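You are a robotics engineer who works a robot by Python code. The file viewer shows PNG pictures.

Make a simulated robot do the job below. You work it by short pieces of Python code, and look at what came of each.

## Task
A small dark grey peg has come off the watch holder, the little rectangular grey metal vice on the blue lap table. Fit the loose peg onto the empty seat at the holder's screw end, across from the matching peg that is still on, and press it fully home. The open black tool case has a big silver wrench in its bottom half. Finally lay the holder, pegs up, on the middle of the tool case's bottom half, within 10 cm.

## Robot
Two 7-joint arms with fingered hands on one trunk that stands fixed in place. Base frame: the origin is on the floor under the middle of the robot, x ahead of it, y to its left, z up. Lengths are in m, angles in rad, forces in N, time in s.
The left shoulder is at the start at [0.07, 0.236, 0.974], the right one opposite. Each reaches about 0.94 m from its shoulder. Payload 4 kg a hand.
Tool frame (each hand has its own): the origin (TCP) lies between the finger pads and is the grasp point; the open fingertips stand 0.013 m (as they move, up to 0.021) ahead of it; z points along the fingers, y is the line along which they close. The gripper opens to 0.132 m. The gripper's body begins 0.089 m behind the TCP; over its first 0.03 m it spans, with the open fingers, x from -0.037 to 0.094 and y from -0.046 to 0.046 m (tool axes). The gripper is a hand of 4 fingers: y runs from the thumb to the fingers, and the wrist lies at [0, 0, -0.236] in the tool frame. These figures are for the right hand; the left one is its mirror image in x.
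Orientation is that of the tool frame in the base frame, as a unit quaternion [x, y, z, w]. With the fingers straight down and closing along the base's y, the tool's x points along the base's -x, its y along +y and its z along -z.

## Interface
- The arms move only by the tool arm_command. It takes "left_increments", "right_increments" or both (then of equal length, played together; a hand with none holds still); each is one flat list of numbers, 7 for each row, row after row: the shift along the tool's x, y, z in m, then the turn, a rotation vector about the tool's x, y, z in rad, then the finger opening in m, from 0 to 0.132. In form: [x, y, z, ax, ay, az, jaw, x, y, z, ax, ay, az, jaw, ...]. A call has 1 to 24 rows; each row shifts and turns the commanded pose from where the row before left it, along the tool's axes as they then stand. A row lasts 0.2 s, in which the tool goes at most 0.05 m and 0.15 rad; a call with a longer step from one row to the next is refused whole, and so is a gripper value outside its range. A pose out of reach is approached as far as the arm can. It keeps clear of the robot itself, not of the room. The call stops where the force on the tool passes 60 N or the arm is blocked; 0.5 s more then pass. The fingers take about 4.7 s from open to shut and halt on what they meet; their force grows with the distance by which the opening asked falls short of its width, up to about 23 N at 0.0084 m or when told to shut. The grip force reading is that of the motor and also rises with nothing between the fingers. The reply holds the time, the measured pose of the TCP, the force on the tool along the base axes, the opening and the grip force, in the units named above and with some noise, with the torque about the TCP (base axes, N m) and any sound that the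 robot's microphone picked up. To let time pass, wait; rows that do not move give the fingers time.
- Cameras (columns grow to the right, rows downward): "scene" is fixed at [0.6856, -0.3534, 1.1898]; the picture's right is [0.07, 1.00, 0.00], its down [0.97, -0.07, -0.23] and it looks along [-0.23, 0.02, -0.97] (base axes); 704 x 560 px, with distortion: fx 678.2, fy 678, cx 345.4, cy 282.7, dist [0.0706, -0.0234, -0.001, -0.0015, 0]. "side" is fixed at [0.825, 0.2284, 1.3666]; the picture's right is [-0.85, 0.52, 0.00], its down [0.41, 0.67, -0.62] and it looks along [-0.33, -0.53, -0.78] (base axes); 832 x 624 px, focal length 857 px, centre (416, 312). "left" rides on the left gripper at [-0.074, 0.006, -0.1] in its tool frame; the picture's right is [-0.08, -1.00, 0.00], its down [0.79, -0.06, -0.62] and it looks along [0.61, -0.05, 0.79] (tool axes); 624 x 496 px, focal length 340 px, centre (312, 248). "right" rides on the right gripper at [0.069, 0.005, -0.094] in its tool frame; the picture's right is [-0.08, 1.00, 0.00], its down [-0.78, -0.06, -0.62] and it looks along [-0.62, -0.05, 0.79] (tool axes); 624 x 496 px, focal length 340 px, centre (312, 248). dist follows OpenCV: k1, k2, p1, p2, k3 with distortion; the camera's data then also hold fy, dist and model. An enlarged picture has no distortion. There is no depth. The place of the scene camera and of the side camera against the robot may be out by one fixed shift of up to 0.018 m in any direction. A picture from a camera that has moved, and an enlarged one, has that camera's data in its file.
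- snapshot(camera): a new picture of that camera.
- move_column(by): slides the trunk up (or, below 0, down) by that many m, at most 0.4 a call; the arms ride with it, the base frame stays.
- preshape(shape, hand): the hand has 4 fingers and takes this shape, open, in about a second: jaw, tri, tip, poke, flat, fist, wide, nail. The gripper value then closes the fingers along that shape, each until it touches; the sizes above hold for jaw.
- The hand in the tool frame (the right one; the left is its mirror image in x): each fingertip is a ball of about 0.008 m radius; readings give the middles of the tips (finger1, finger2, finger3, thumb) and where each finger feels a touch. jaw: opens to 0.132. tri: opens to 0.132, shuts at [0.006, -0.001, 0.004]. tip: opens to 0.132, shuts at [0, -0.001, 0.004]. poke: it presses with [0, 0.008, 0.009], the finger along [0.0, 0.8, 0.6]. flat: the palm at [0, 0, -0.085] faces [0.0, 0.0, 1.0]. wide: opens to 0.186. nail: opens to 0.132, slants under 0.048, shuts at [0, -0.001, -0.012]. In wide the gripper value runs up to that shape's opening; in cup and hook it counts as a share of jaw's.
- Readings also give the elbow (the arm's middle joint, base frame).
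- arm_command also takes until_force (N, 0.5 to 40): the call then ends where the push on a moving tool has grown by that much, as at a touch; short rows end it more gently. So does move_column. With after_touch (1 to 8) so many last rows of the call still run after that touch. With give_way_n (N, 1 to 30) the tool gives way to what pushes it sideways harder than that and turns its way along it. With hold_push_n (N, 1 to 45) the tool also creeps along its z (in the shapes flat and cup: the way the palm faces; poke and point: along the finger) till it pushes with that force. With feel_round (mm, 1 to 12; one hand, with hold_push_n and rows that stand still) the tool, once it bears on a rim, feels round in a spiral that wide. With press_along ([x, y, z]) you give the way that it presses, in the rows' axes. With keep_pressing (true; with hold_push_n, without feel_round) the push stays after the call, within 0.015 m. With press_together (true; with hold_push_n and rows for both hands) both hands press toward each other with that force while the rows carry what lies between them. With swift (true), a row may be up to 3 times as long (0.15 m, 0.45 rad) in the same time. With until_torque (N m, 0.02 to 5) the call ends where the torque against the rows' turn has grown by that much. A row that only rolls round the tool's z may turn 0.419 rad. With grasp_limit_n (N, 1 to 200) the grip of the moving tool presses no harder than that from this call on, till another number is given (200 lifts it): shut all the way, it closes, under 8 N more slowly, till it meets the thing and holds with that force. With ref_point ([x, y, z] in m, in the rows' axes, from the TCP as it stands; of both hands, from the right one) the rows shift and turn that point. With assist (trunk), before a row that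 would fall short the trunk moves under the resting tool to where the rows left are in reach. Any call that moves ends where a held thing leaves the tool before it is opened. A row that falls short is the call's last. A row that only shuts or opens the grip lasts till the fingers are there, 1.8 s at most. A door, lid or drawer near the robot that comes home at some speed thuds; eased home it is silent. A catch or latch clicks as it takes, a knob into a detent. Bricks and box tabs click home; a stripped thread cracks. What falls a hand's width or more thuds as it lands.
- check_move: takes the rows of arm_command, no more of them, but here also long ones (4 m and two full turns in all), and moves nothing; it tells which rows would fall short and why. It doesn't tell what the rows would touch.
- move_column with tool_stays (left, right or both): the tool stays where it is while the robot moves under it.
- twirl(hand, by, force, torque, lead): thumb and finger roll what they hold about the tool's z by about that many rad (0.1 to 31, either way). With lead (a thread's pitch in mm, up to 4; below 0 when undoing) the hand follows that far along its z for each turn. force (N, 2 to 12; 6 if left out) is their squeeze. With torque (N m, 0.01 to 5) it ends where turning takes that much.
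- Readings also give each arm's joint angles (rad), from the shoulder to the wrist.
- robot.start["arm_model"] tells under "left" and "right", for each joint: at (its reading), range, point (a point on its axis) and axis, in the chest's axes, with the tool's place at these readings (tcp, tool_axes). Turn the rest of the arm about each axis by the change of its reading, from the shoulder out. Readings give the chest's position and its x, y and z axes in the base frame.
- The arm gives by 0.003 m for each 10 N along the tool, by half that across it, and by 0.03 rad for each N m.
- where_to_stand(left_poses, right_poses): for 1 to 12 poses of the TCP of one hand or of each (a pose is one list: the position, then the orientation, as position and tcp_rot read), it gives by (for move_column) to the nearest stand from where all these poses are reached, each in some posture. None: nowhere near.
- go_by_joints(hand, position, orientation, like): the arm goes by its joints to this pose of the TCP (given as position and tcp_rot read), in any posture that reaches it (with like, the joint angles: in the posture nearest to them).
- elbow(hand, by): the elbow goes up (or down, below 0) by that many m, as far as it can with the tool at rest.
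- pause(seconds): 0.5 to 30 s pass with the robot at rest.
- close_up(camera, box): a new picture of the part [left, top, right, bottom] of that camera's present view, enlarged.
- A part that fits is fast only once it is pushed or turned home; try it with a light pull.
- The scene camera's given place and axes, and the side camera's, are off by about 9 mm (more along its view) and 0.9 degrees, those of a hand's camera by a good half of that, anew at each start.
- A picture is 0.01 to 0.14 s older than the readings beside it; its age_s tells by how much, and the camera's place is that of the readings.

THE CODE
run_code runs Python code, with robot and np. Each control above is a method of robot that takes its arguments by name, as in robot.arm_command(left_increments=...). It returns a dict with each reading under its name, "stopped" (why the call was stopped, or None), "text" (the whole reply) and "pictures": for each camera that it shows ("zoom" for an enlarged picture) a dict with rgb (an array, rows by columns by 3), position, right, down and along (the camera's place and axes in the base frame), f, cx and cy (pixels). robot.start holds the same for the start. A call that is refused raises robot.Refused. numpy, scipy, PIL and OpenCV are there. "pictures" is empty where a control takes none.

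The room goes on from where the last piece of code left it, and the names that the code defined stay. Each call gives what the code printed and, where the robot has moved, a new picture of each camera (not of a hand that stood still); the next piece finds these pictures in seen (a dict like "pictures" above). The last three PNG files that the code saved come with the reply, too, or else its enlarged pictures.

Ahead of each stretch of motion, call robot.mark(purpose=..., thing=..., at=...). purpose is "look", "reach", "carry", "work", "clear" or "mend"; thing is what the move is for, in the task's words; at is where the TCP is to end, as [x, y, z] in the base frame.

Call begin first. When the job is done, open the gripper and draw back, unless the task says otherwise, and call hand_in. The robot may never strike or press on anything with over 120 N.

Request:
begin()

```text
The code runs in /workdir/runs/start0.
t: 0.0
left_position: [0.4075, -0.0308, 0.5136]
left_tcp_rot: [0.001, 1.0, 0.001, 0.0]
left_force: [0.3, -0.6, 1.0]
left_ft_torque: [-0.03, 0.0, -0.02]
left_gripper_width: 0.1318
left_grasp_force: 0.1
left_shape: jaw
left_fingertips: [[-0.0234, 0.0736, 0.0047], [-0.0002, 0.0737, 0.0048], [0.0234, 0.0745, 0.0049], [-0.0001, -0.0759, 0.0044]]
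left_joint angles: [0.187, -0.042, -0.766, 1.812, 0.248, -1.986, 2.105]
left_elbow: [0.1559, 0.2002, 0.6377]
right_position: [0.2668, -0.4042, 0.504]
right_tcp_rot: [0.0, 1.0, -0.001, -0.001]
right_force: [0.0, 0.6, 0.0]
right_ft_torque: [-0.01, -0.03, 0.0]
right_gripper_width: 0.1319
right_grasp_force: 0.0
right_shape: jaw
right_fingertips: [[0.0228, 0.0748, 0.005], [-0.0001, 0.074, 0.0055], [-0.0232, 0.0736, 0.0043], [-0.0002, -0.0751, 0.0038]]
right_joint angles: [-0.649, 1.461, 0.084, 2.26, -1.168, -0.422, 0.559]
right_elbow: [0.0708, -0.5809, 0.9304]
trunk travel left (down, up): [-0.453, 0.487]
chest position: [0.0022, -0.0022, 0.9741]
chest axes: [[1.0, -0.0002, -0.0019], [0.0002, 1.0, 0.0019], [0.0019, -0.0019, 1.0]]
at 0 s; pictures: scene, right, left, side
```

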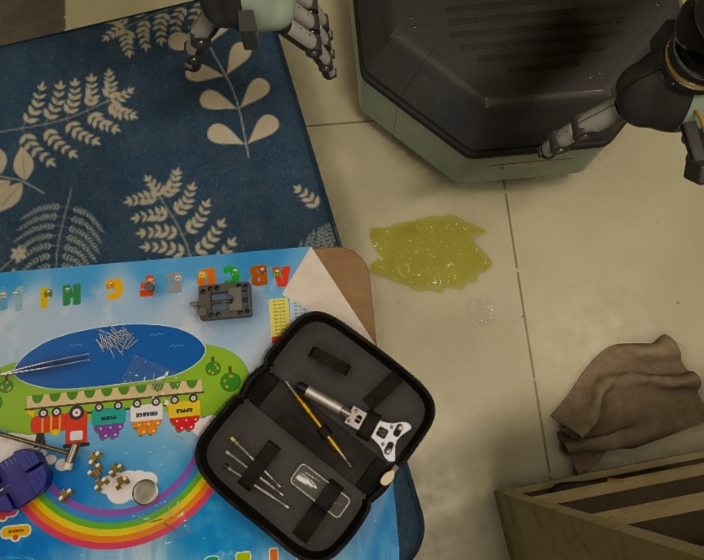

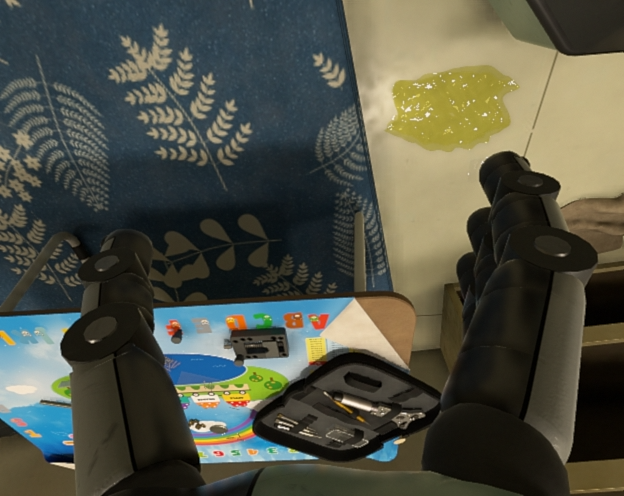

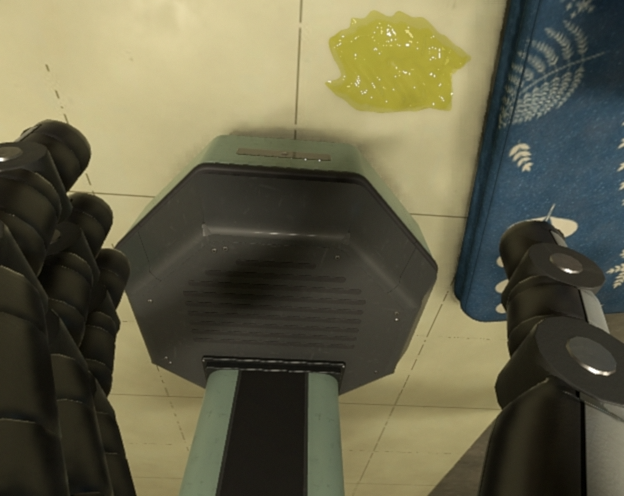

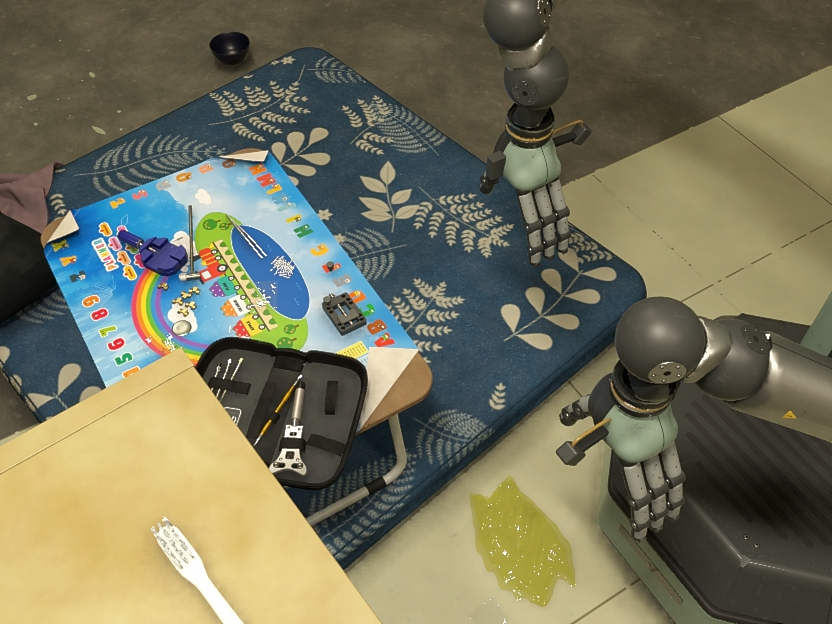

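```python
from PIL import Image
import cv2
print(robot.start.keys())
for k,v in robot.start['pictures'].items():
    print(k,{a:b for a,b in v.items() if a!='rgb'})
def save(p,name):
    Image.fromarray(p['rgb']).save(name)
z1=robot.close_up(camera='scene',box=[130,250,270,350]); 
print(z1.keys()); print(z1['text'])
z1=z1['pictures']['zoom']; save(z1,'z1.png')
print({a:b for a,b in z1.items() if a!='rgb'},z1['rgb'].shape)
z2=robot.close_up(camera='side',box=[290,245,400,345])['pictures']['zoom']; save(z2,'z2.png')
z3=robot.close_up(camera='right',box=[155,290,305,390])['pictures']['zoom']; save(z3,'z3.png')
```

```text
dict_keys(['stopped', 'text', 't', 'left_position', 'left_tcp_rot', 'left_force', 'left_ft_torque', 'left_gripper_width', 'left_grasp_force', 'left_shape', 'left_fingertips', 'left_joint angles', 'left_elbow', 'right_position', 'right_tcp_rot', 'right_force', 'right_ft_torque', 'right_gripper_width', 'right_grasp_force', 'right_shape', 'right_fingertips', 'right_joint angles', 'right_elbow', 'trunk travel left (down, up)', 'chest position', 'chest axes', 'pictures', 'arm_model'])
scene {'position': array([ 0.6856, -0.3534,  1.1898]), 'right': array([0.0735, 0.9973, 0.    ]), 'down': array([ 0.9698, -0.0714, -0.233 ]), 'along': array([-0.2324,  0.0171, -0.9725]), 'f': 678.2, 'cx': 345.4, 'cy': 282.7, 'fy': 678.0, 'dist': array([ 0.0706, -0.0234, -0.001 , -0.0015,  0.    ]), 'model': 'radial', 'age_s': 0.03}
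right {'position': array([ 0.1975, -0.3985,  0.5991]), 'right': array([ 7.71e-02,  9.97e-01, -1.00e-04]), 'down': array([ 0.7862, -0.0608,  0.615 ]), 'along': array([ 0.6132, -0.0475, -0.7885]), 'f': 339.8, 'cx': 312.0, 'cy': 248.0, 'age_s': 0.031}
left {'position': array([ 0.4827, -0.0251,  0.6129]), 'right': array([ 0.0764, -0.997 , -0.002 ]), 'down': array([-0.7845, -0.0614,  0.6172]), 'along': array([-0.6154, -0.0455, -0.7869]), 'f': 339.8, 'cx': 312.0, 'cy': 248.0, 'age_s': 0.025}
side {'position': array([0.825 , 0.2284, 1.3666]), 'right': array([-0.8516,  0.5242,  0.    ]), 'down': array([ 0.4113,  0.6682, -0.62  ]), 'along': array([-0.325 , -0.528 , -0.7846]), 'f': 857.2, 'cx': 416.0, 'cy': 312.0, 'age_s': 0.036}
dict_keys(['stopped', 'text', '5.09 times; it has an f, cx and cy of its own', 'pictures'])
5.09 times; it has an f, cx and cy of its own
{'position': array([ 0.6856, -0.3534,  1.1898]), 'right': array([0.0735, 0.9973, 0.    ]), 'down': array([ 0.9698, -0.0714, -0.233 ]), 'along': array([-0.2324,  0.0171, -0.9725]), 'f': 3450.3, 'cx': 1086.8, 'cy': 193.6, 'age_s': 0.03} (563, 704, 3)
at 0 s; pictures: z1.png, z2.png, z3.png
```

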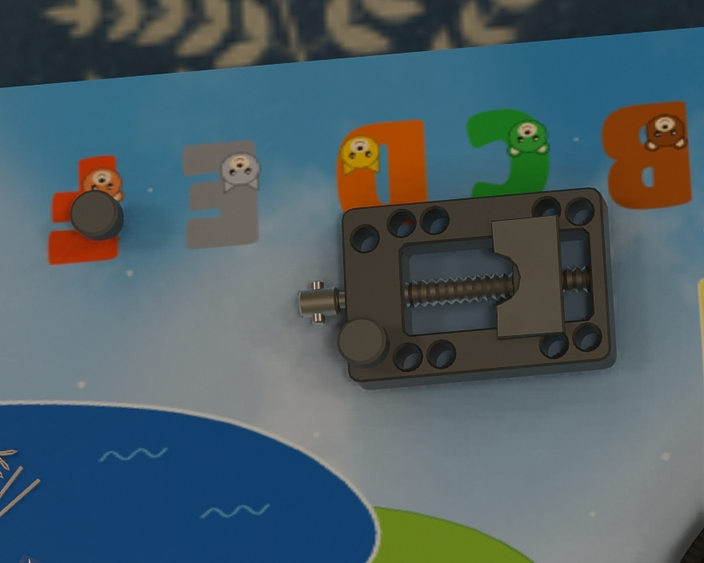

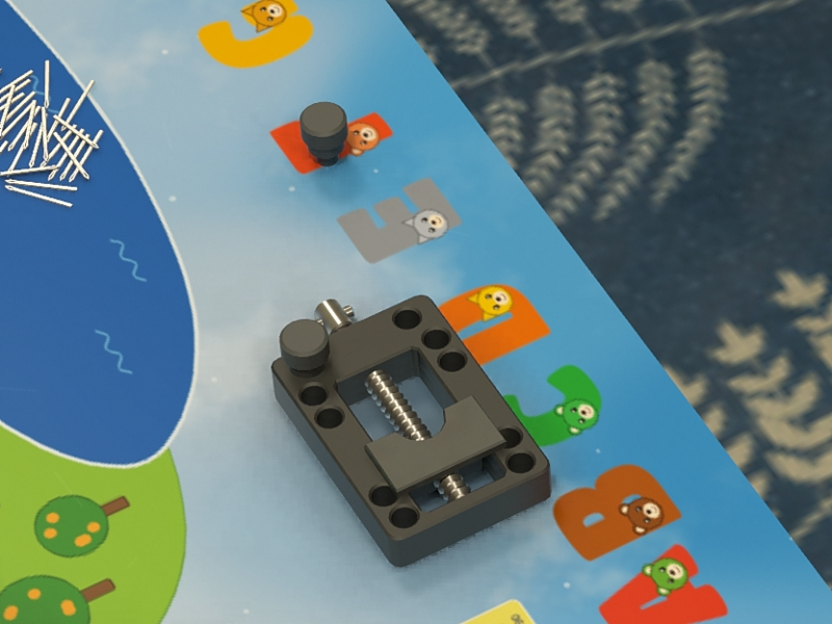

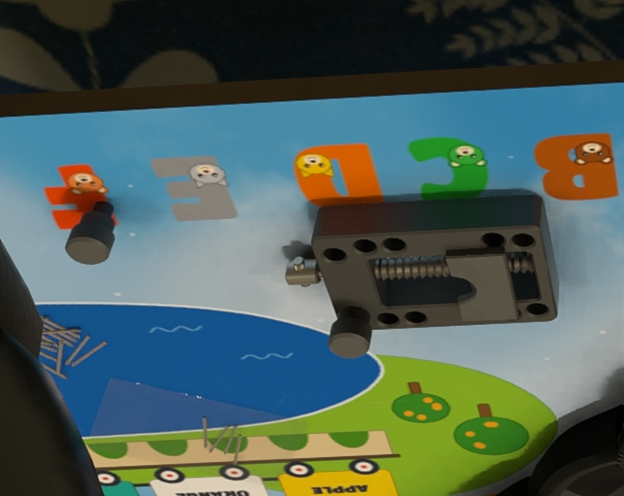

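```python
def ray(p,u,v):
    if 'dist' in p and p.get('dist') is not None:
        K=np.array([[p['f'],0,p['cx']],[0,p.get('fy',p['f']),p['cy']],[0,0,1]])
        x,y=cv2.undistortPoints(np.array([[[u,v]]],float),K,np.array(p['dist']))[0,0]
    else:
        x=(u-p['cx'])/p['f'];y=(v-p['cy'])/p['f']
    d=np.array(p['along'])+x*np.array(p['right'])+y*np.array(p['down'])
    return np.array(p['position']),d/np.linalg.norm(d)
def tri(*obs):
    A=np.zeros((3,3));b=np.zeros(3);rs=[ray(*o) for o in obs]
    for o,d in rs:
        M=np.eye(3)-np.outer(d,d);A+=M;b+=M@o
    X=np.linalg.solve(A,b)
    return X,[float(np.linalg.norm(np.cross(X-o,d))) for o,d in rs]
def onz(p,u,v,z):
    o,d=ray(p,u,v);return o+d*(z-o[2])/d[2]
def proj(p,X):
    d=np.array(X)-p['position'];z=d@p['along']
    return np.array([p['cx']+p['f']*(d@p['right'])/z,p['cy']+p['f']*(d@p['down'])/z])
np.set_printoptions(precision=4,suppress=True)
pts={'pegtop':[(96,215),(323,119),(89,249)],
'seat':[(364,238),(407,318),(334,254)],
'peg2top':[(362,341),(303,338),(349,343)],
'h_far':[(579,211),(521,462),(523,240)],
'h_far2':[(587,337),(404,517),(537,309)],
'Eface':[(240,167),(428,224),(208,174)],
'Dface':[(360,150),(490,299),(313,162)],
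'Cface':[(527,133),(577,411),(467,154)],
'Bface':[(665,129),(641,512),(593,150)]}
for k,(a,b,c) in pts.items():
    print(k,tri((z1,*a),(z2,*b),(z3,*c)),'\n    ',tri((z1,*a),(z2,*b))[0],tri((z1,*a),(z3,*c))[0],tri((z2,*b),(z3,*c))[0])
a=robot.close_up(camera='side',box=[315,250,351,280])['pictures']['zoom']; save(a,'a.png')
b=robot.close_up(camera='right',box=[160,315,195,345])['pictures']['zoom']; save(b,'b.png')
c=robot.close_up(camera='scene',box=[180,295,450,560])['pictures']['zoom']; save(c,'c.png')
za,zb,zc=a,b,c
```

```text
pegtop (array([ 0.4817, -0.5731,  0.3824]), [0.0038951563381054806, 0.007286346766260752, 0.010934269278251831]) 
     [ 0.4834 -0.5743  0.3924] [ 0.4818 -0.5711  0.3778] [ 0.4821 -0.5705  0.3828]
seat (array([ 0.4915, -0.5108,  0.3793]), [0.002946198246788503, 0.0063668722291189824, 0.008781549779281035]) 
     [ 0.4935 -0.512   0.3879] [ 0.4906 -0.5086  0.3761] [ 0.4923 -0.5092  0.3793]
peg2top (array([ 0.5183, -0.511 ,  0.3878]), [0.0022253812631169473, 0.007020570368569279, 0.008744464722921974]) 
     [ 0.5208 -0.5109  0.3991] [ 0.5174 -0.5085  0.3843] [ 0.5191 -0.5099  0.3877]
h_far (array([ 0.4886, -0.46  ,  0.3793]), [0.0021033955529424597, 0.005695090608120707, 0.006915473338668066]) 
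     [ 0.4909 -0.4609  0.387 ] [ 0.4871 -0.4578  0.3771] [ 0.4897 -0.4591  0.379 ]
h_far2 (array([ 0.5194, -0.4601,  0.3785]), [0.0015494852376652783, 0.006134809608812744, 0.006716192159652096]) 
     [ 0.522  -0.46    0.3882] [ 0.518  -0.4578  0.3759] [ 0.5205 -0.4597  0.3781]
Eface (array([ 0.4697, -0.5414,  0.3696]), [0.00416752431708361, 0.006430758289082768, 0.00995954227191139]) 
     [ 0.4711 -0.5438  0.3767] [ 0.4688 -0.5393  0.3663] [ 0.4708 -0.5392  0.3695]
Dface (array([ 0.4675, -0.513 ,  0.3693]), [0.003402735811582322, 0.006621065967884885, 0.009087600479876019]) 
     [ 0.4697 -0.5145  0.3777] [ 0.4661 -0.5106  0.3665] [ 0.4688 -0.5115  0.369 ]
Cface (array([ 0.4663, -0.4726,  0.37  ]), [0.002853617242172163, 0.006159276693858404, 0.007850469512297184]) 
     [ 0.4686 -0.474   0.3775] [ 0.4645 -0.4702  0.3678] [ 0.4676 -0.4714  0.3695]
Bface (array([ 0.4676, -0.4399,  0.3692]), [0.0022109377706487766, 0.005855348874382964, 0.006366318636895616]) 
     [ 0.4702 -0.4406  0.3768] [ 0.4654 -0.4377  0.3676] [ 0.4691 -0.4394  0.3684]
at 0 s; pictures: a.png, b.png, c.png
```

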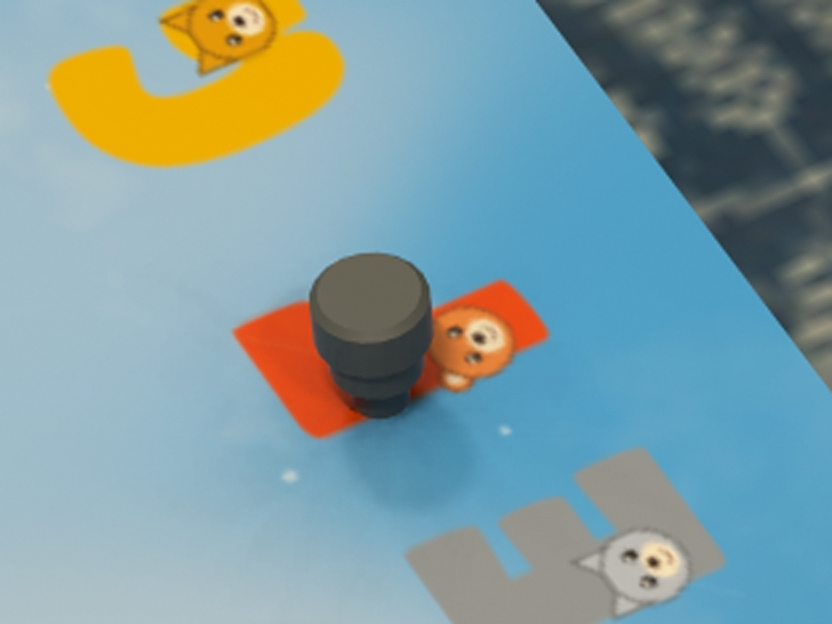

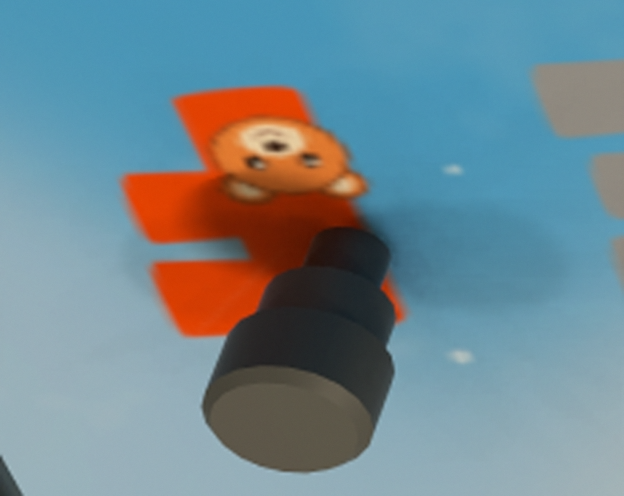

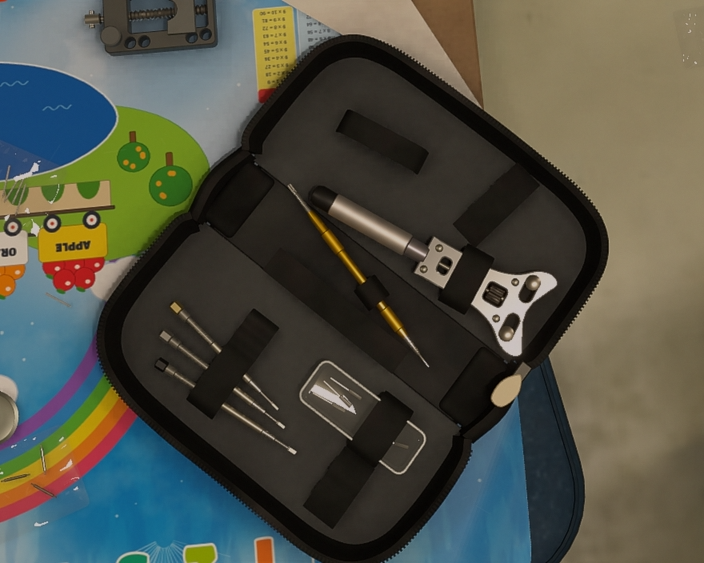

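```python
def cu(cam,box,name=None):
    p=robot.close_up(camera=cam,box=box)['pictures']['zoom']
    if name: save(p,name)
    return p
case_side=cu('side',[240,335,400,495],'a.png')
case_right=cu('right',[300,340,450,460],'b.png')
case_scene=cu('scene',[260,305,445,470],'c.png')
print(robot.start['arm_model']['right'])
```

```text
{'at': [-0.64944, 1.46032, 0.08343, 2.2595, -1.16763, -0.42307, 0.55938], 'range': [[-1.15192, 2.96706], [-0.40143, 2.56563], [-2.56563, 2.56563], [0.03491, 2.51327], [-1.46608, 1.46608], [-2.00713, 2.00713], [-3.00197, 3.00197]], 'point': [[0.0682, -0.1604, 0.0007], [0.0682, -0.2336, 0.0009], [0.0613, -0.3372, -0.0081], [0.0716, -0.5793, -0.0458], [0.2814, -0.4288, -0.159], [0.2645, -0.4018, -0.2307], [0.2646, -0.402, -0.2857]], 'axis': [[0.0, -1.0, 0.0019], [-0.7976, 0.0012, 0.6032], [-0.0665, -0.9941, -0.086], [0.531, -0.1082, 0.8405], [0.4855, -0.774, -0.4064], [0.8471, 0.5314, 0.0001], [0.0025, -0.0038, -1.0]], 'slides': [False, False, False, False, False, False, False], 'tcp': [0.2651, -0.4027, -0.467], 'tool_axes': [[-1.0, -0.0009, -0.0025], [-0.0008, 1.0, -0.0038], [0.0025, -0.0038, -1.0]]}
at 0 s; pictures: a.png, b.png, c.png
```

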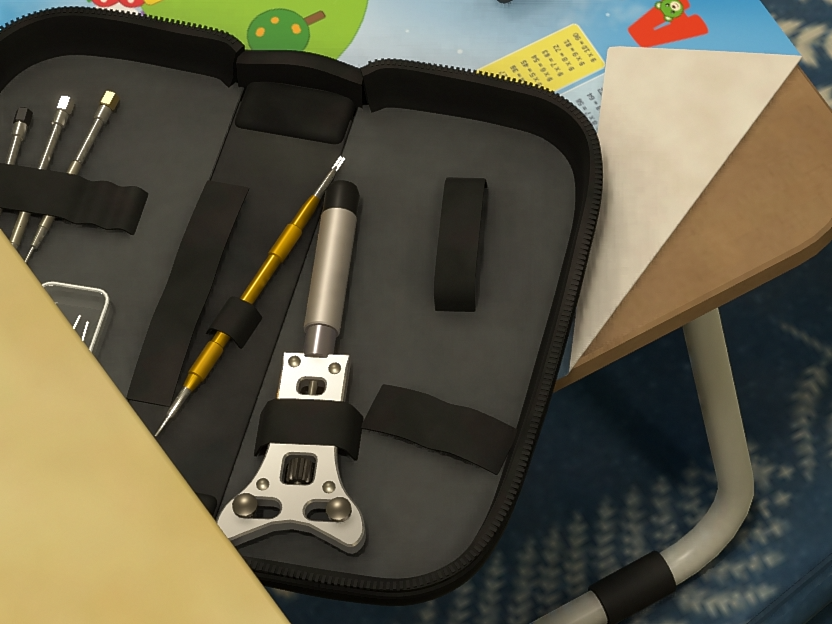

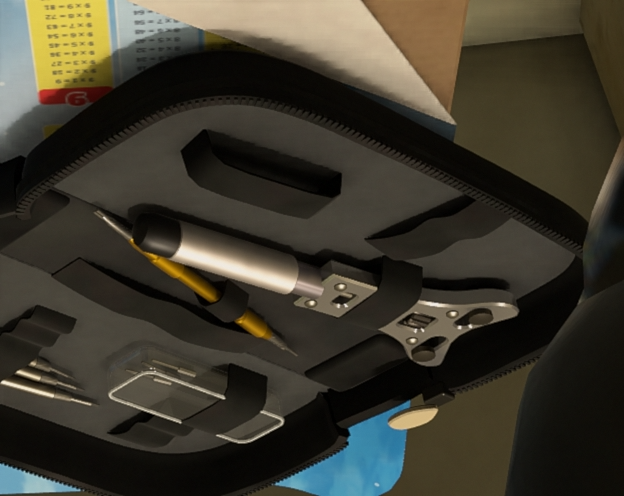

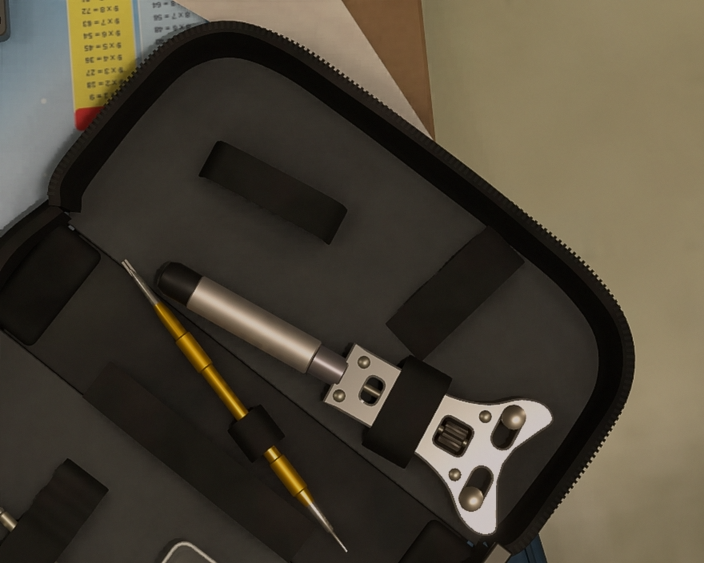

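```python
hr_side=cu('side',[470,160,610,275],'a.png')
hr_scene=cu('scene',[175,0,345,100],'b.png')
hl_side=cu('side',[540,385,720,550],'c.png')
```

```text
at 0 s; pictures: a.png, b.png, c.png
```

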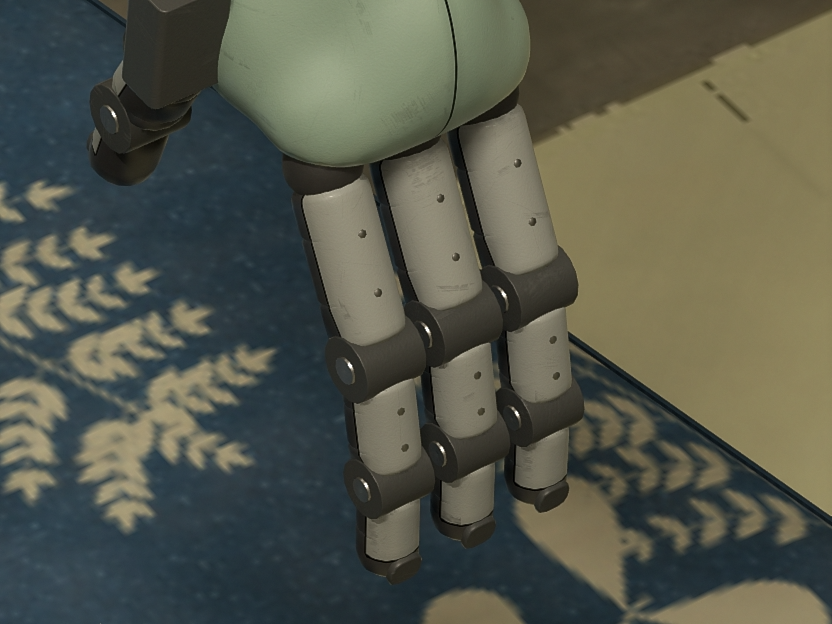

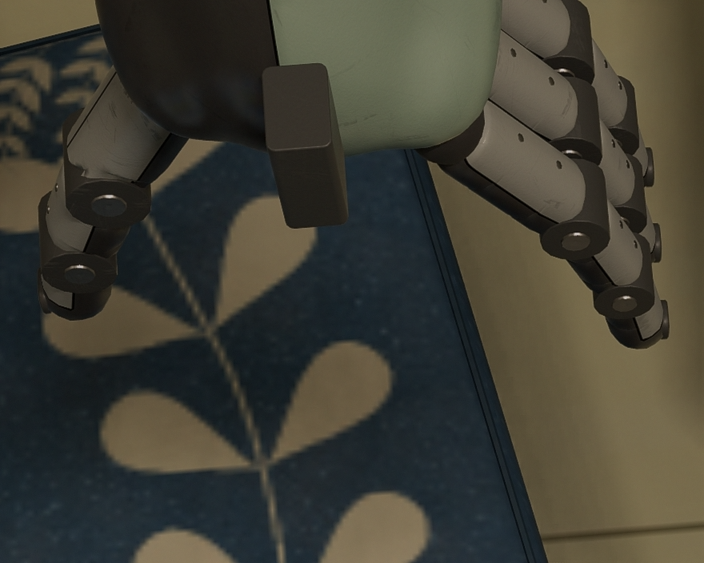

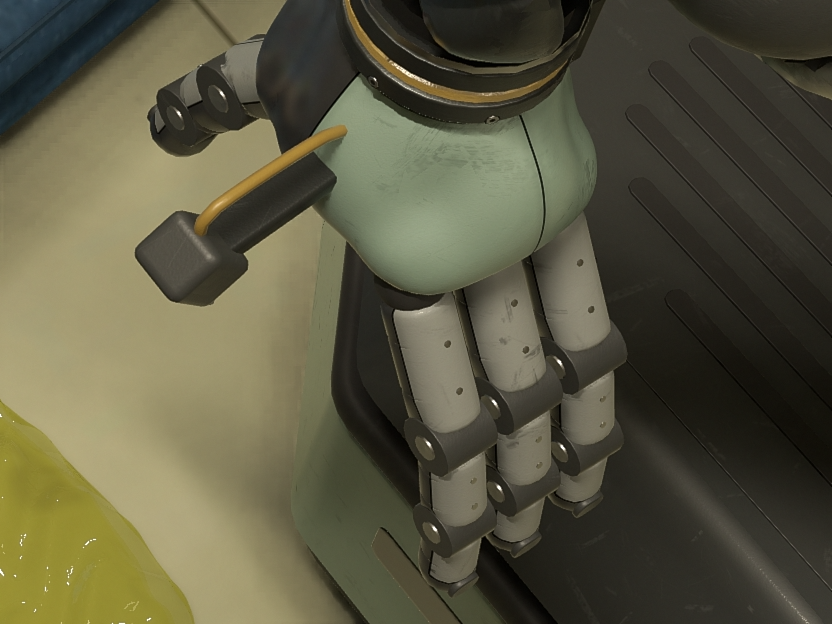

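```python
from scipy.spatial.transform import Rotation as Rot
from scipy.optimize import least_squares
def rectify(p,z,x0,x1,y0,y1,res):
    xs=np.arange(x0,x1,res);ys=np.arange(y0,y1,res)
    X,Y=np.meshgrid(xs,ys,indexing='ij')
    D=np.stack([X,Y,np.full_like(X,z)],-1)-p['position']
    zz=D@p['along']
    u=p['cx']+p['f']*(D@p['right'])/zz;v=p['cy']+p['f']*(D@p['down'])/zz
    u[zz<=0]=-10
    im=cv2.remap(p['rgb'],u.astype(np.float32),v.astype(np.float32),cv2.INTER_LINEAR)
    h,w=p['rgb'].shape[:2]
    m=(u>1)&(u<w-2)&(v>1)&(v<h-2)
    return im,m
def mosaic(ps,z,ext,res):
    out=None
    for p in ps:
        im,m=rectify(p,z,*ext,res)
        if out is None: out=np.zeros_like(im)
        out[m]=im[m]
    return out
T={}
T['scene']=[cu('scene',[x,y,x+200,y+160]) for x in (0,180) for y in (240,395)]
T['side']=[cu('side',[x,y,x+200,y+150]) for x in (60,240) for y in (140,280)]
T['right']=[cu('right',[x,285,x+220,460]) for x in (0,200)]
ext=(0.43,0.85,-0.85,-0.27);res=0.0005
Ms={k:mosaic(v,0.368,ext,res) for k,v in T.items()}
for k,n in zip(Ms,'abc'): Image.fromarray(Ms[k]).save(n+'.png')
```

```text
at 0 s; pictures: a.png, b.png, c.png
```

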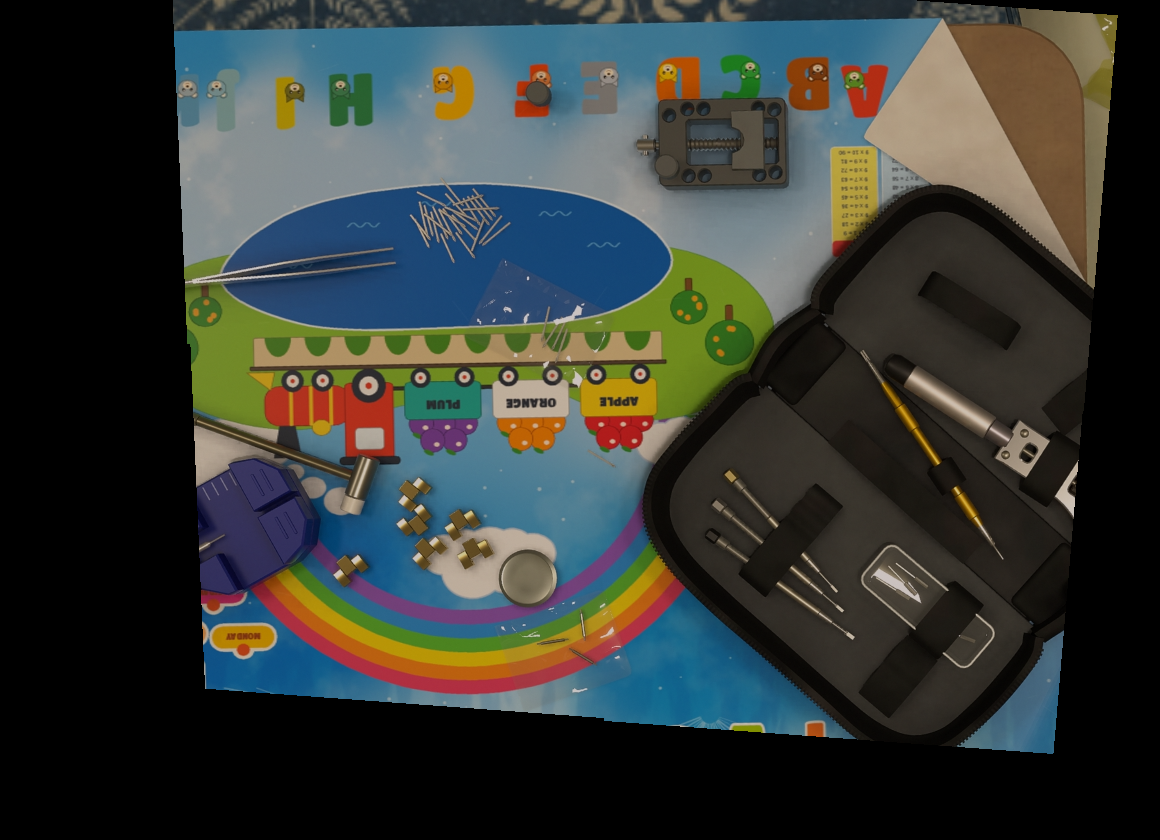

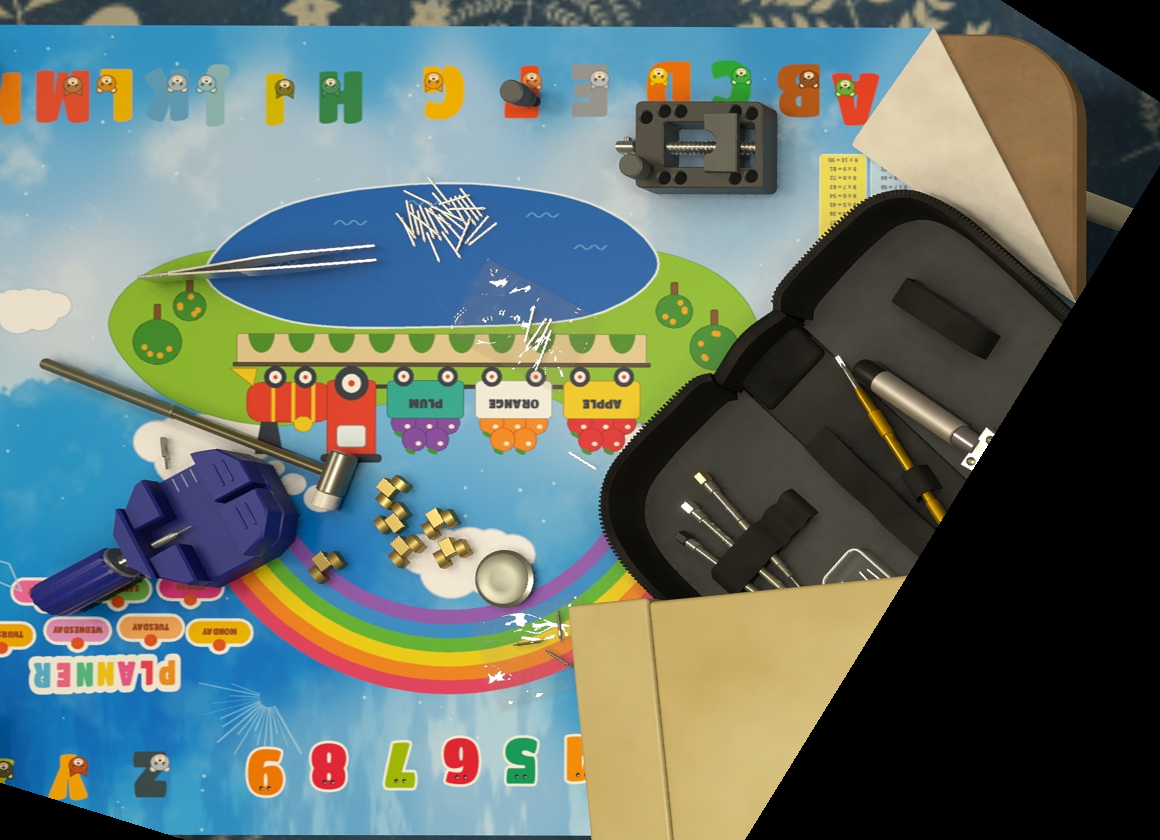

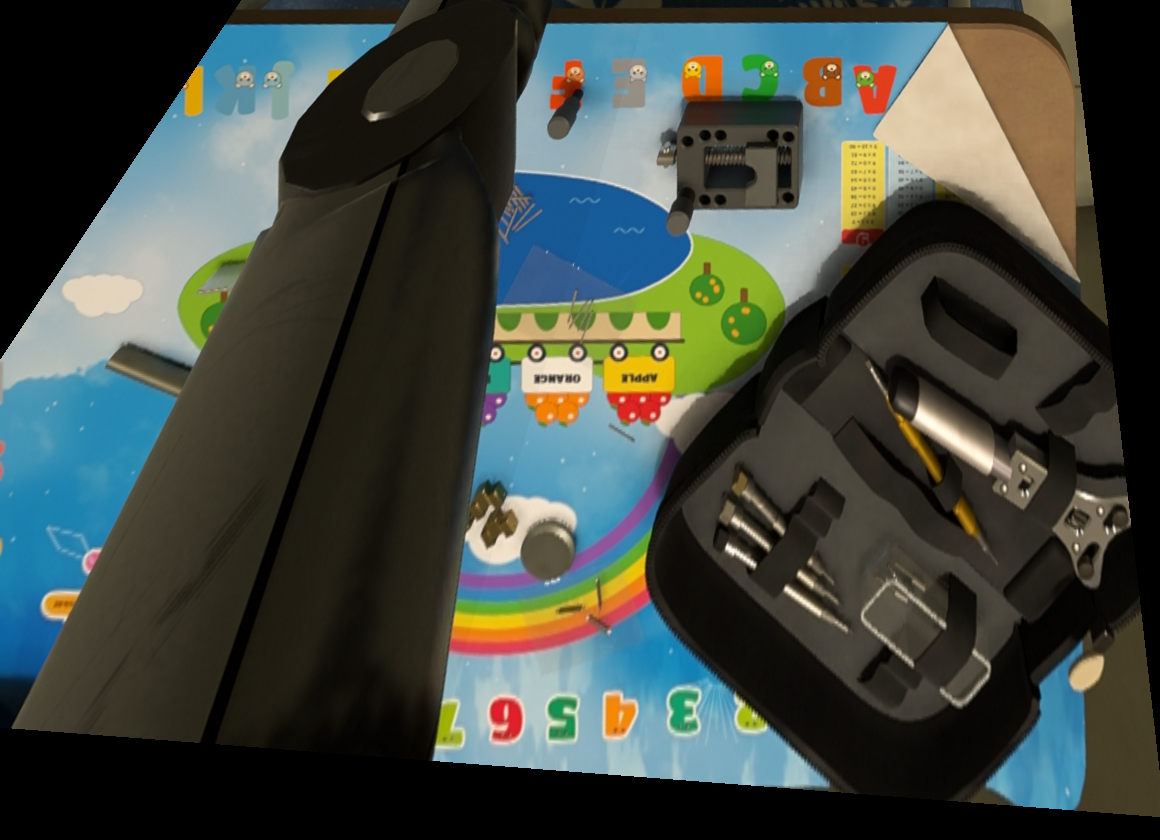

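```python
sift=cv2.SIFT_create(6000,contrastThreshold=0.02)
def feats(im):
    g=cv2.cvtColor(im,cv2.COLOR_RGB2GRAY)
    m=cv2.erode((im.sum(2)>0).astype(np.uint8),np.ones((15,15),np.uint8))
    g=cv2.normalize(g,None,0,255,cv2.NORM_MINMAX)
    return sift.detectAndCompute(g,m)
def match(i1,i2,maxd,thr=1.2):
    (k1,d1),(k2,d2)=feats(i1),feats(i2)
    ms=cv2.BFMatcher().knnMatch(d1,d2,k=2)
    P=np.array([k1[m.queryIdx].pt+k2[m.trainIdx].pt for m,n in ms if m.distance<0.8*n.distance])
    P=P[np.linalg.norm(P[:,:2]-P[:,2:],axis=1)<maxd]
    if len(P)<8: return P[:0]
    H,inl=cv2.findHomography(P[:,:2],P[:,2:],cv2.RANSAC,thr)
    return np.unique(P[inl[:,0]>0],axis=0)
def toW(P,z,ext,res): return np.c_[ext[0]+P[:,1]*res,ext[2]+P[:,0]*res,np.full(len(P),z)]
S=robot.start['pictures']
def camR(p): 
    M=np.array([p['right'],p['down'],p['along']]).T
    U,_,Vt=np.linalg.svd(M);return U@Vt
def normc(p,X):
    d=(X-p['position'])@np.array([p['right'],p['down'],p['along']]).T;return d[:,:2]/d[:,2:]
pairs=[]
for a,b in [('scene','side'),('scene','right'),('side','right')]:
    P=match(Ms[a],Ms[b],90);print(a,b,len(P))
    pairs.append(('table',a,b,normc(S[a],toW(P[:,:2],0.368,ext,res)),normc(S[b],toW(P[:,2:],0.368,ext,res))))
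print(tri((S['scene'],247,157),(S['right'],279,240),(S['side'],502,343)))
print(tri((S['scene'],305,196),(S['right'],329,69),(S['side'],497,397),(S['left'],520,156)))
```

```text
scene side 435
scene right 141
side right 120
(array([ 0.3296, -0.4122,  0.3673]), [0.043715482578388795, 0.038624170445742484, 0.0722206771770061])
(array([ 0.2814, -0.3844,  0.0985]), [0.014204236178439526, 0.007385607903796393, 0.004929645025038081, 0.014152279939552157])
at 0 s; pictures: none, as the robot has not moved
```

```python
T2={}
T2['scene']=[cu('scene',[x,y,x+200,y+160]) for x in (0,170) for y in (0,130)]
T2['side']=[cu('side',[x,y,x+200,y+150]) for x in (300,460) for y in (150,290)]
T2['right']=[cu('right',[x,y,x+220,y+175]) for x in (0,190) for y in (0,140)]
T2['left']=[cu('left',[404,y,624,y+175]) for y in (0,160)]
ext2=(0.0,0.55,-0.9,-0.3);res2=0.0007
Ms2={k:mosaic(v,0.10,ext2,res2) for k,v in T2.items()}
pairs=pairs[:3]
for a,b in [('scene','side'),('scene','right'),('side','right'),('scene','left'),('side','left'),('right','left')]:
    P=match(Ms2[a],Ms2[b],70);print(a,b,len(P))
    if len(P)>10: pairs.append(('mat',a,b,normc(S[a],toW(P[:,:2],0.1,ext2,res2)),normc(S[b],toW(P[:,2:],0.1,ext2,res2))))
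cams=['scene','side','right','left']
sig={'scene':(0.009,0.0157/1.4),'side':(0.009,0.0157/1.4),'right':(0.003,0.009/1.4),'left':(0.003,0.009/1.4)}
def pose(k,x):
    i=cams.index(k)*6
    return S[k]['position']+x[i:i+3],Rot.from_rotvec(x[i+3:i+6]).as_matrix()@camR(S[k])
def hit(o,R,n,z):
    d=np.c_[n,np.ones(len(n))]@R.T
    return o+d*((z-o[2])/d[:,2:])
def resid(x):
    r=[]
    for pl,a,b,na,nb in pairs:
        z=x[24] if pl=='table' else x[25]
        r.append(((hit(*pose(a,x),na,z)-hit(*pose(b,x),nb,z))[:,:2]/(0.0004 if pl=='table' else 0.0008)).ravel())
    for k in cams:
        i=cams.index(k)*6
        r.append(x[i:i+3]/sig[k][0]);r.append(x[i+3:i+6]/sig[k][1])
    return np.concatenate(r)
x0=np.zeros(26);x0[24]=0.368;x0[25]=0.1
sol=least_squares(resid,x0,x_scale=0.01)
print(sol.x[:24].reshape(4,6),sol.x[24:],np.sqrt(np.mean(sol.fun**2)))
cov=np.linalg.inv(sol.jac.T@sol.jac);print(np.sqrt(np.diag(cov)))
X0=sol.x.copy()
def fix(p,k,x=None):
    x=X0 if x is None else x
    o,R=pose(k,x);q=dict(p);q['position']=o;q['right'],q['down'],q['along']=R.T
    return q
for k,(a,b,c) in pts.items():
    print(k,tri((fix(z1,'scene'),*a),(fix(z2,'side'),*b),(fix(z3,'right'),*c)))
def tips(r,h):
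    return np.array(r[h+'_position'])+Rot.from_quat(r[h+'_tcp_rot']).apply(r[h+'_fingertips'])
def draw(p,Xs,rad,name):
    im=p['rgb'].copy()
    for X in Xs:
        uv=proj(p,X);rr=rad*p['f']/((X-p['position'])@p['along'])
        cv2.circle(im,tuple(int(round(t)) for t in uv),int(rr),(255,0,0),1)
    Image.fromarray(im).save(name)
draw(fix(hr_side,'side'),tips(robot.start,'right'),0.008,'a.png')
draw(fix(hr_scene,'scene'),tips(robot.start,'right'),0.008,'b.png')
draw(fix(S['right'],'right'),tips(robot.start,'right'),0.008,'c.png')
```

```text
scene side 1013
scene right 651
side right 697
scene left 94
side left 198
right left 202
[[ 0.0067  0.0056 -0.015   0.0036 -0.0058 -0.0142]
 [ 0.0029  0.0047 -0.0182  0.0034  0.0023  0.0056]
 [-0.0008  0.005   0.0145  0.0062  0.008   0.0061]
 [-0.0002 -0.0062 -0.0108  0.0011  0.01    0.0026]] [0.3653 0.0999] 0.256107555126814
[0.0028 0.0025 0.0036 0.0002 0.0003 0.0035 0.0037 0.0036 0.0045 0.0002
 0.0003 0.0035 0.0024 0.0024 0.0021 0.0002 0.0002 0.0035 0.0022 0.0023
 0.0021 0.001  0.0011 0.0035 0.0027 0.004 ]
pegtop (array([ 0.4918, -0.5621,  0.3792]), [0.00039630738261377377, 0.00044679290054037843, 0.000185536011699788])
seat (array([ 0.5025, -0.4996,  0.3762]), [9.759732115698564e-05, 3.944201581623868e-05, 7.967542745152829e-05])
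peg2top (array([ 0.5292, -0.4994,  0.3857]), [8.929656323431882e-05, 0.00017908518717029255, 0.00012540948071313102])
h_far (array([ 0.5004, -0.4485,  0.3763]), [0.0001897008101659089, 0.0001249215849783804, 0.00010154618445884816])
h_far2 (array([ 0.5309, -0.4484,  0.3763]), [7.910690541502335e-05, 9.158860914166357e-05, 3.971726475236078e-05])
Eface (array([ 0.4803, -0.5307,  0.3656]), [0.0004309298098286918, 0.00040458339716379683, 0.00019904364789338687])
Dface (array([ 0.4785, -0.5022,  0.3652]), [0.0005852774461373038, 0.0008168774299474069, 0.0003235027341122304])
Cface (array([ 0.4779, -0.4615,  0.3658]), [0.0003762782515418133, 0.0007334913751093374, 0.0005740231994639068])
Bface (array([ 0.4796, -0.4284,  0.3652]), [0.0003863382436934941, 0.0007576925771376377, 0.0004781333275240252])
at 0 s; pictures: a.png, b.png, c.png
```

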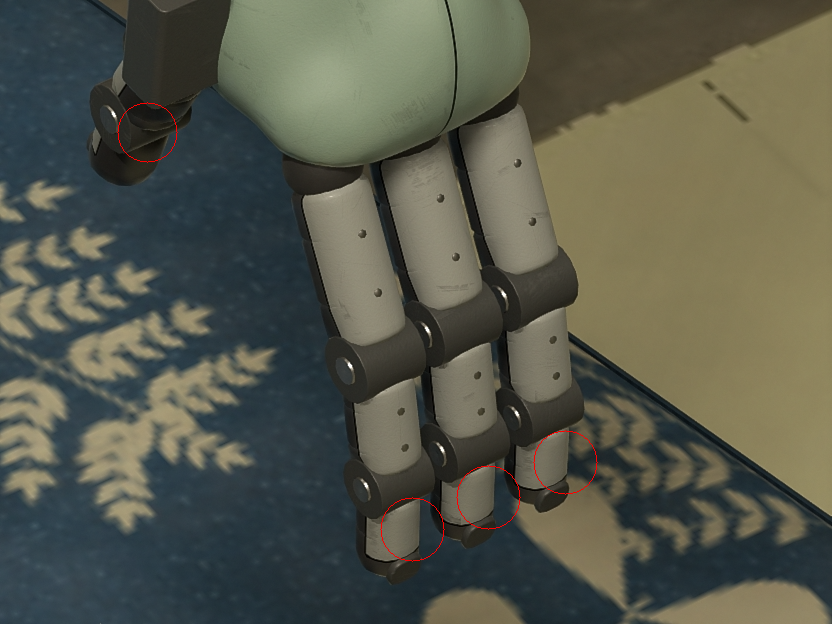

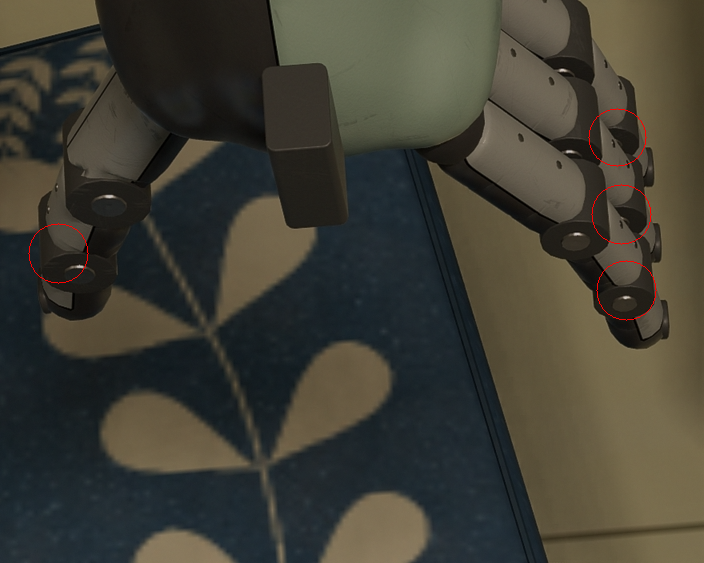

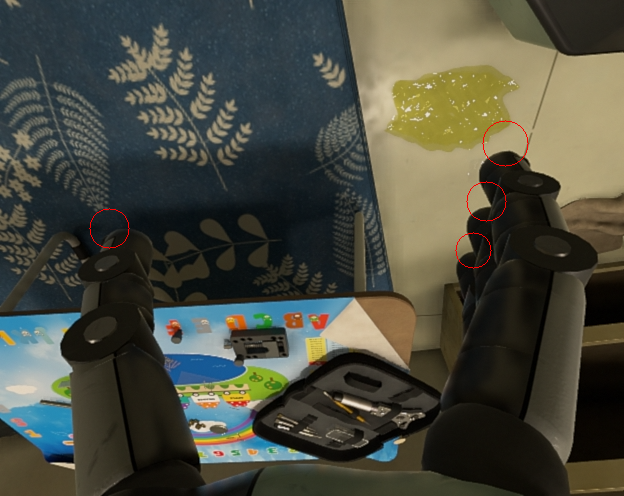

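```python
def bright(p,name,g=0.55):
    Image.fromarray((255*(p['rgb']/255.)**g).astype(np.uint8)).save(name)
r_th=cu('right',[60,200,200,310]);bright(r_th,'a.png')
r_f=cu('right',[420,140,620,300]);bright(r_f,'b.png')
l_f=cu('left',[0,110,240,300]);bright(l_f,'c.png')
```

```text
at 0 s; pictures: a.png, b.png, c.png
```

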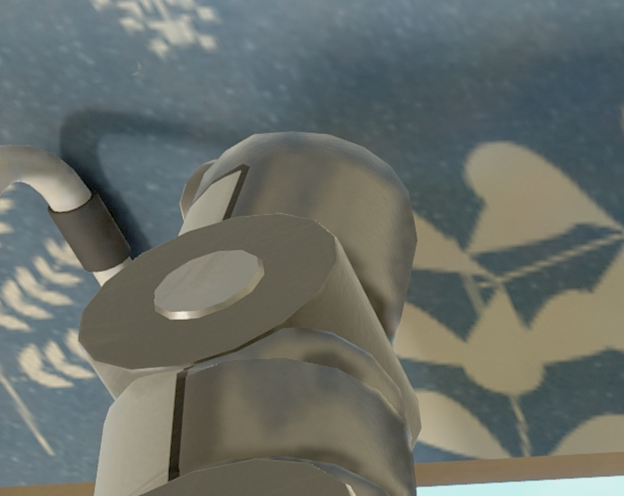

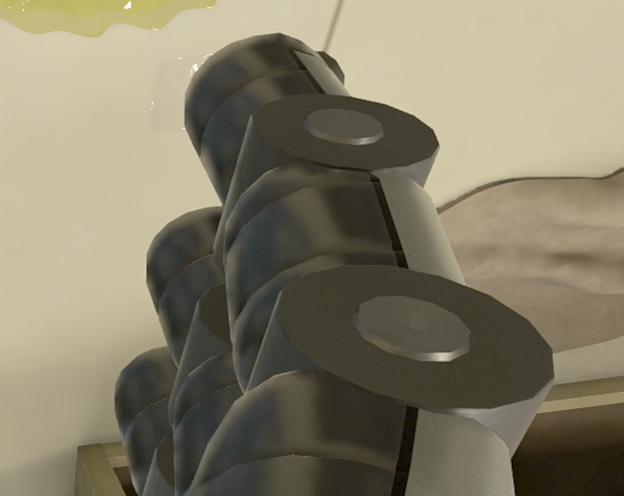

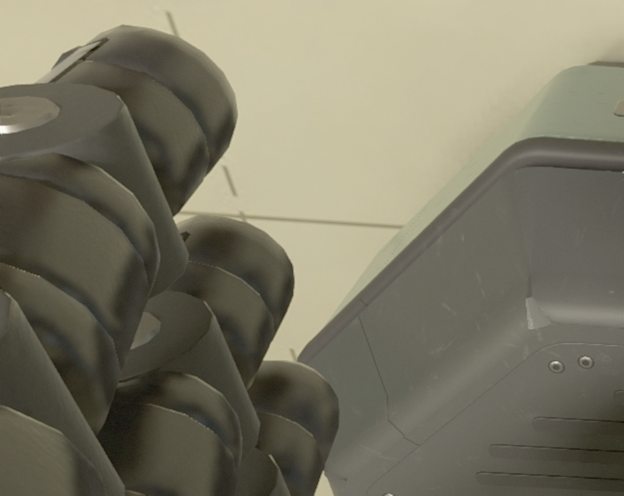

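```python
tR=tips(robot.start,'right');tL=tips(robot.start,'left')
anch=[('side',hr_side,tR[3],(123,155)),('side',hr_side,tR[2],(390,549)),('side',hr_side,tR[1],(463,514)),('side',hr_side,tR[0],(536,478)),
('scene',hr_scene,tR[3],(78,290)),('scene',hr_scene,tR[2],(636,319)),
('side',hl_side,tL[3],(182,128)),('side',hl_side,tL[0],(447,565)),('side',hl_side,tL[1],(511,526)),('side',hl_side,tL[2],(574,486)),
('right',r_th,tR[3],(303,236)),('right',r_f,tR[0],(264,110)),('right',r_f,tR[1],(213,270)),('right',r_f,tR[2],(173,402)),
('left',l_f,tL[0],(150,108)),('left',l_f,tL[1],(226,280)),('left',l_f,tL[2],(281,416)),('left',S['left'],tL[3],(530,248))]
def resid(x):
    r=[]
    for pl,a,b,na,nb in pairs:
        z=x[24] if pl=='table' else x[25]
        sc=(pose('scene',x)[0][2]-z)/0.82
        r.append(((hit(*pose(a,x),na,z)-hit(*pose(b,x),nb,z))[:,:2]/(0.0006*sc)).ravel())
    for k in cams:
        i=cams.index(k)*6
        r.append(x[i:i+3]/sig[k][0]);r.append(x[i+3:i+6]/sig[k][1])
    for k,p,X,uv in anch:
        q=fix(p,k,x);d=(X-q['position'])@q['along']
        r.append((proj(q,X)-uv)*d/p['f']/0.001)
    return np.concatenate(r)
sol=least_squares(resid,x0,x_scale=0.01)
print(sol.x[:24].reshape(4,6),sol.x[24:],np.sqrt(np.mean(sol.fun**2)))
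print(sol.fun[-2*len(anch):].reshape(-1,2))
X0=sol.x.copy()
for k,(a,b,c) in pts.items():
    print(k,tri((fix(z1,'scene'),*a),(fix(z2,'side'),*b),(fix(z3,'right'),*c)))
```

```text
[[ 0.0038  0.0019 -0.0042  0.0039 -0.0058 -0.0166]
 [ 0.0039  0.0112 -0.0041  0.0037  0.0022  0.0032]
 [-0.0129  0.0019  0.015   0.0065  0.0079  0.0038]
 [-0.007  -0.0024 -0.0103  0.0001  0.0084  0.0006]] [0.3612 0.091 ] 0.23866816500093638
[[ 0.1405 -0.5398]
 [-1.2049 -0.7016]
 [-0.6617  0.0863]
 [-0.0579  0.4321]
 [-0.3546 -1.2441]
 [ 0.3392  0.3794]
 [ 0.0996 -0.0752]
 [-0.6448 -1.1042]
 [-0.7161 -1.4004]
 [-0.0247 -0.868 ]
 [ 0.7067 -0.6861]
 [ 0.052  -0.5757]
 [-0.4731 -0.8068]
 [-0.1873 -0.073 ]
 [-0.0913 -0.0902]
 [-0.8198  0.2133]
 [-1.6329  0.2866]
 [-2.4573 -0.2797]]
pegtop (array([ 0.4847, -0.5689,  0.3754]), [0.0004046206103468592, 0.0004563053394798537, 0.0001894767143340424])
seat (array([ 0.4958, -0.5054,  0.3723]), [9.50107055966222e-05, 3.656587178334144e-05, 8.071026560218286e-05])
peg2top (array([ 0.523 , -0.5053,  0.382 ]), [9.260924094950484e-05, 0.00018610428859983316, 0.00012944146604865298])
h_far (array([ 0.4938, -0.4533,  0.3724]), [0.0001879359339242836, 0.00012030475572870485, 0.0001021394160808989])
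h_far2 (array([ 0.5249, -0.4533,  0.3724]), [7.653105606350402e-05, 8.674346390381198e-05, 3.7614365571588066e-05])
Eface (array([ 0.4731, -0.537 ,  0.3615]), [0.0004382631305295526, 0.0004145473357475223, 0.00020192079598919238])
Dface (array([ 0.4714, -0.508 ,  0.3611]), [0.0005996360039568974, 0.0008367904716793714, 0.0003304992553612606])
Cface (array([ 0.4708, -0.4665,  0.3618]), [0.0003849409822053023, 0.0007536329452782721, 0.0005853217219434517])
Bface (array([ 0.4726, -0.4328,  0.3611]), [0.0003977658031695283, 0.0007796701849483638, 0.0004890392476543081])
at 0 s; pictures: none, as the robot has not moved
```

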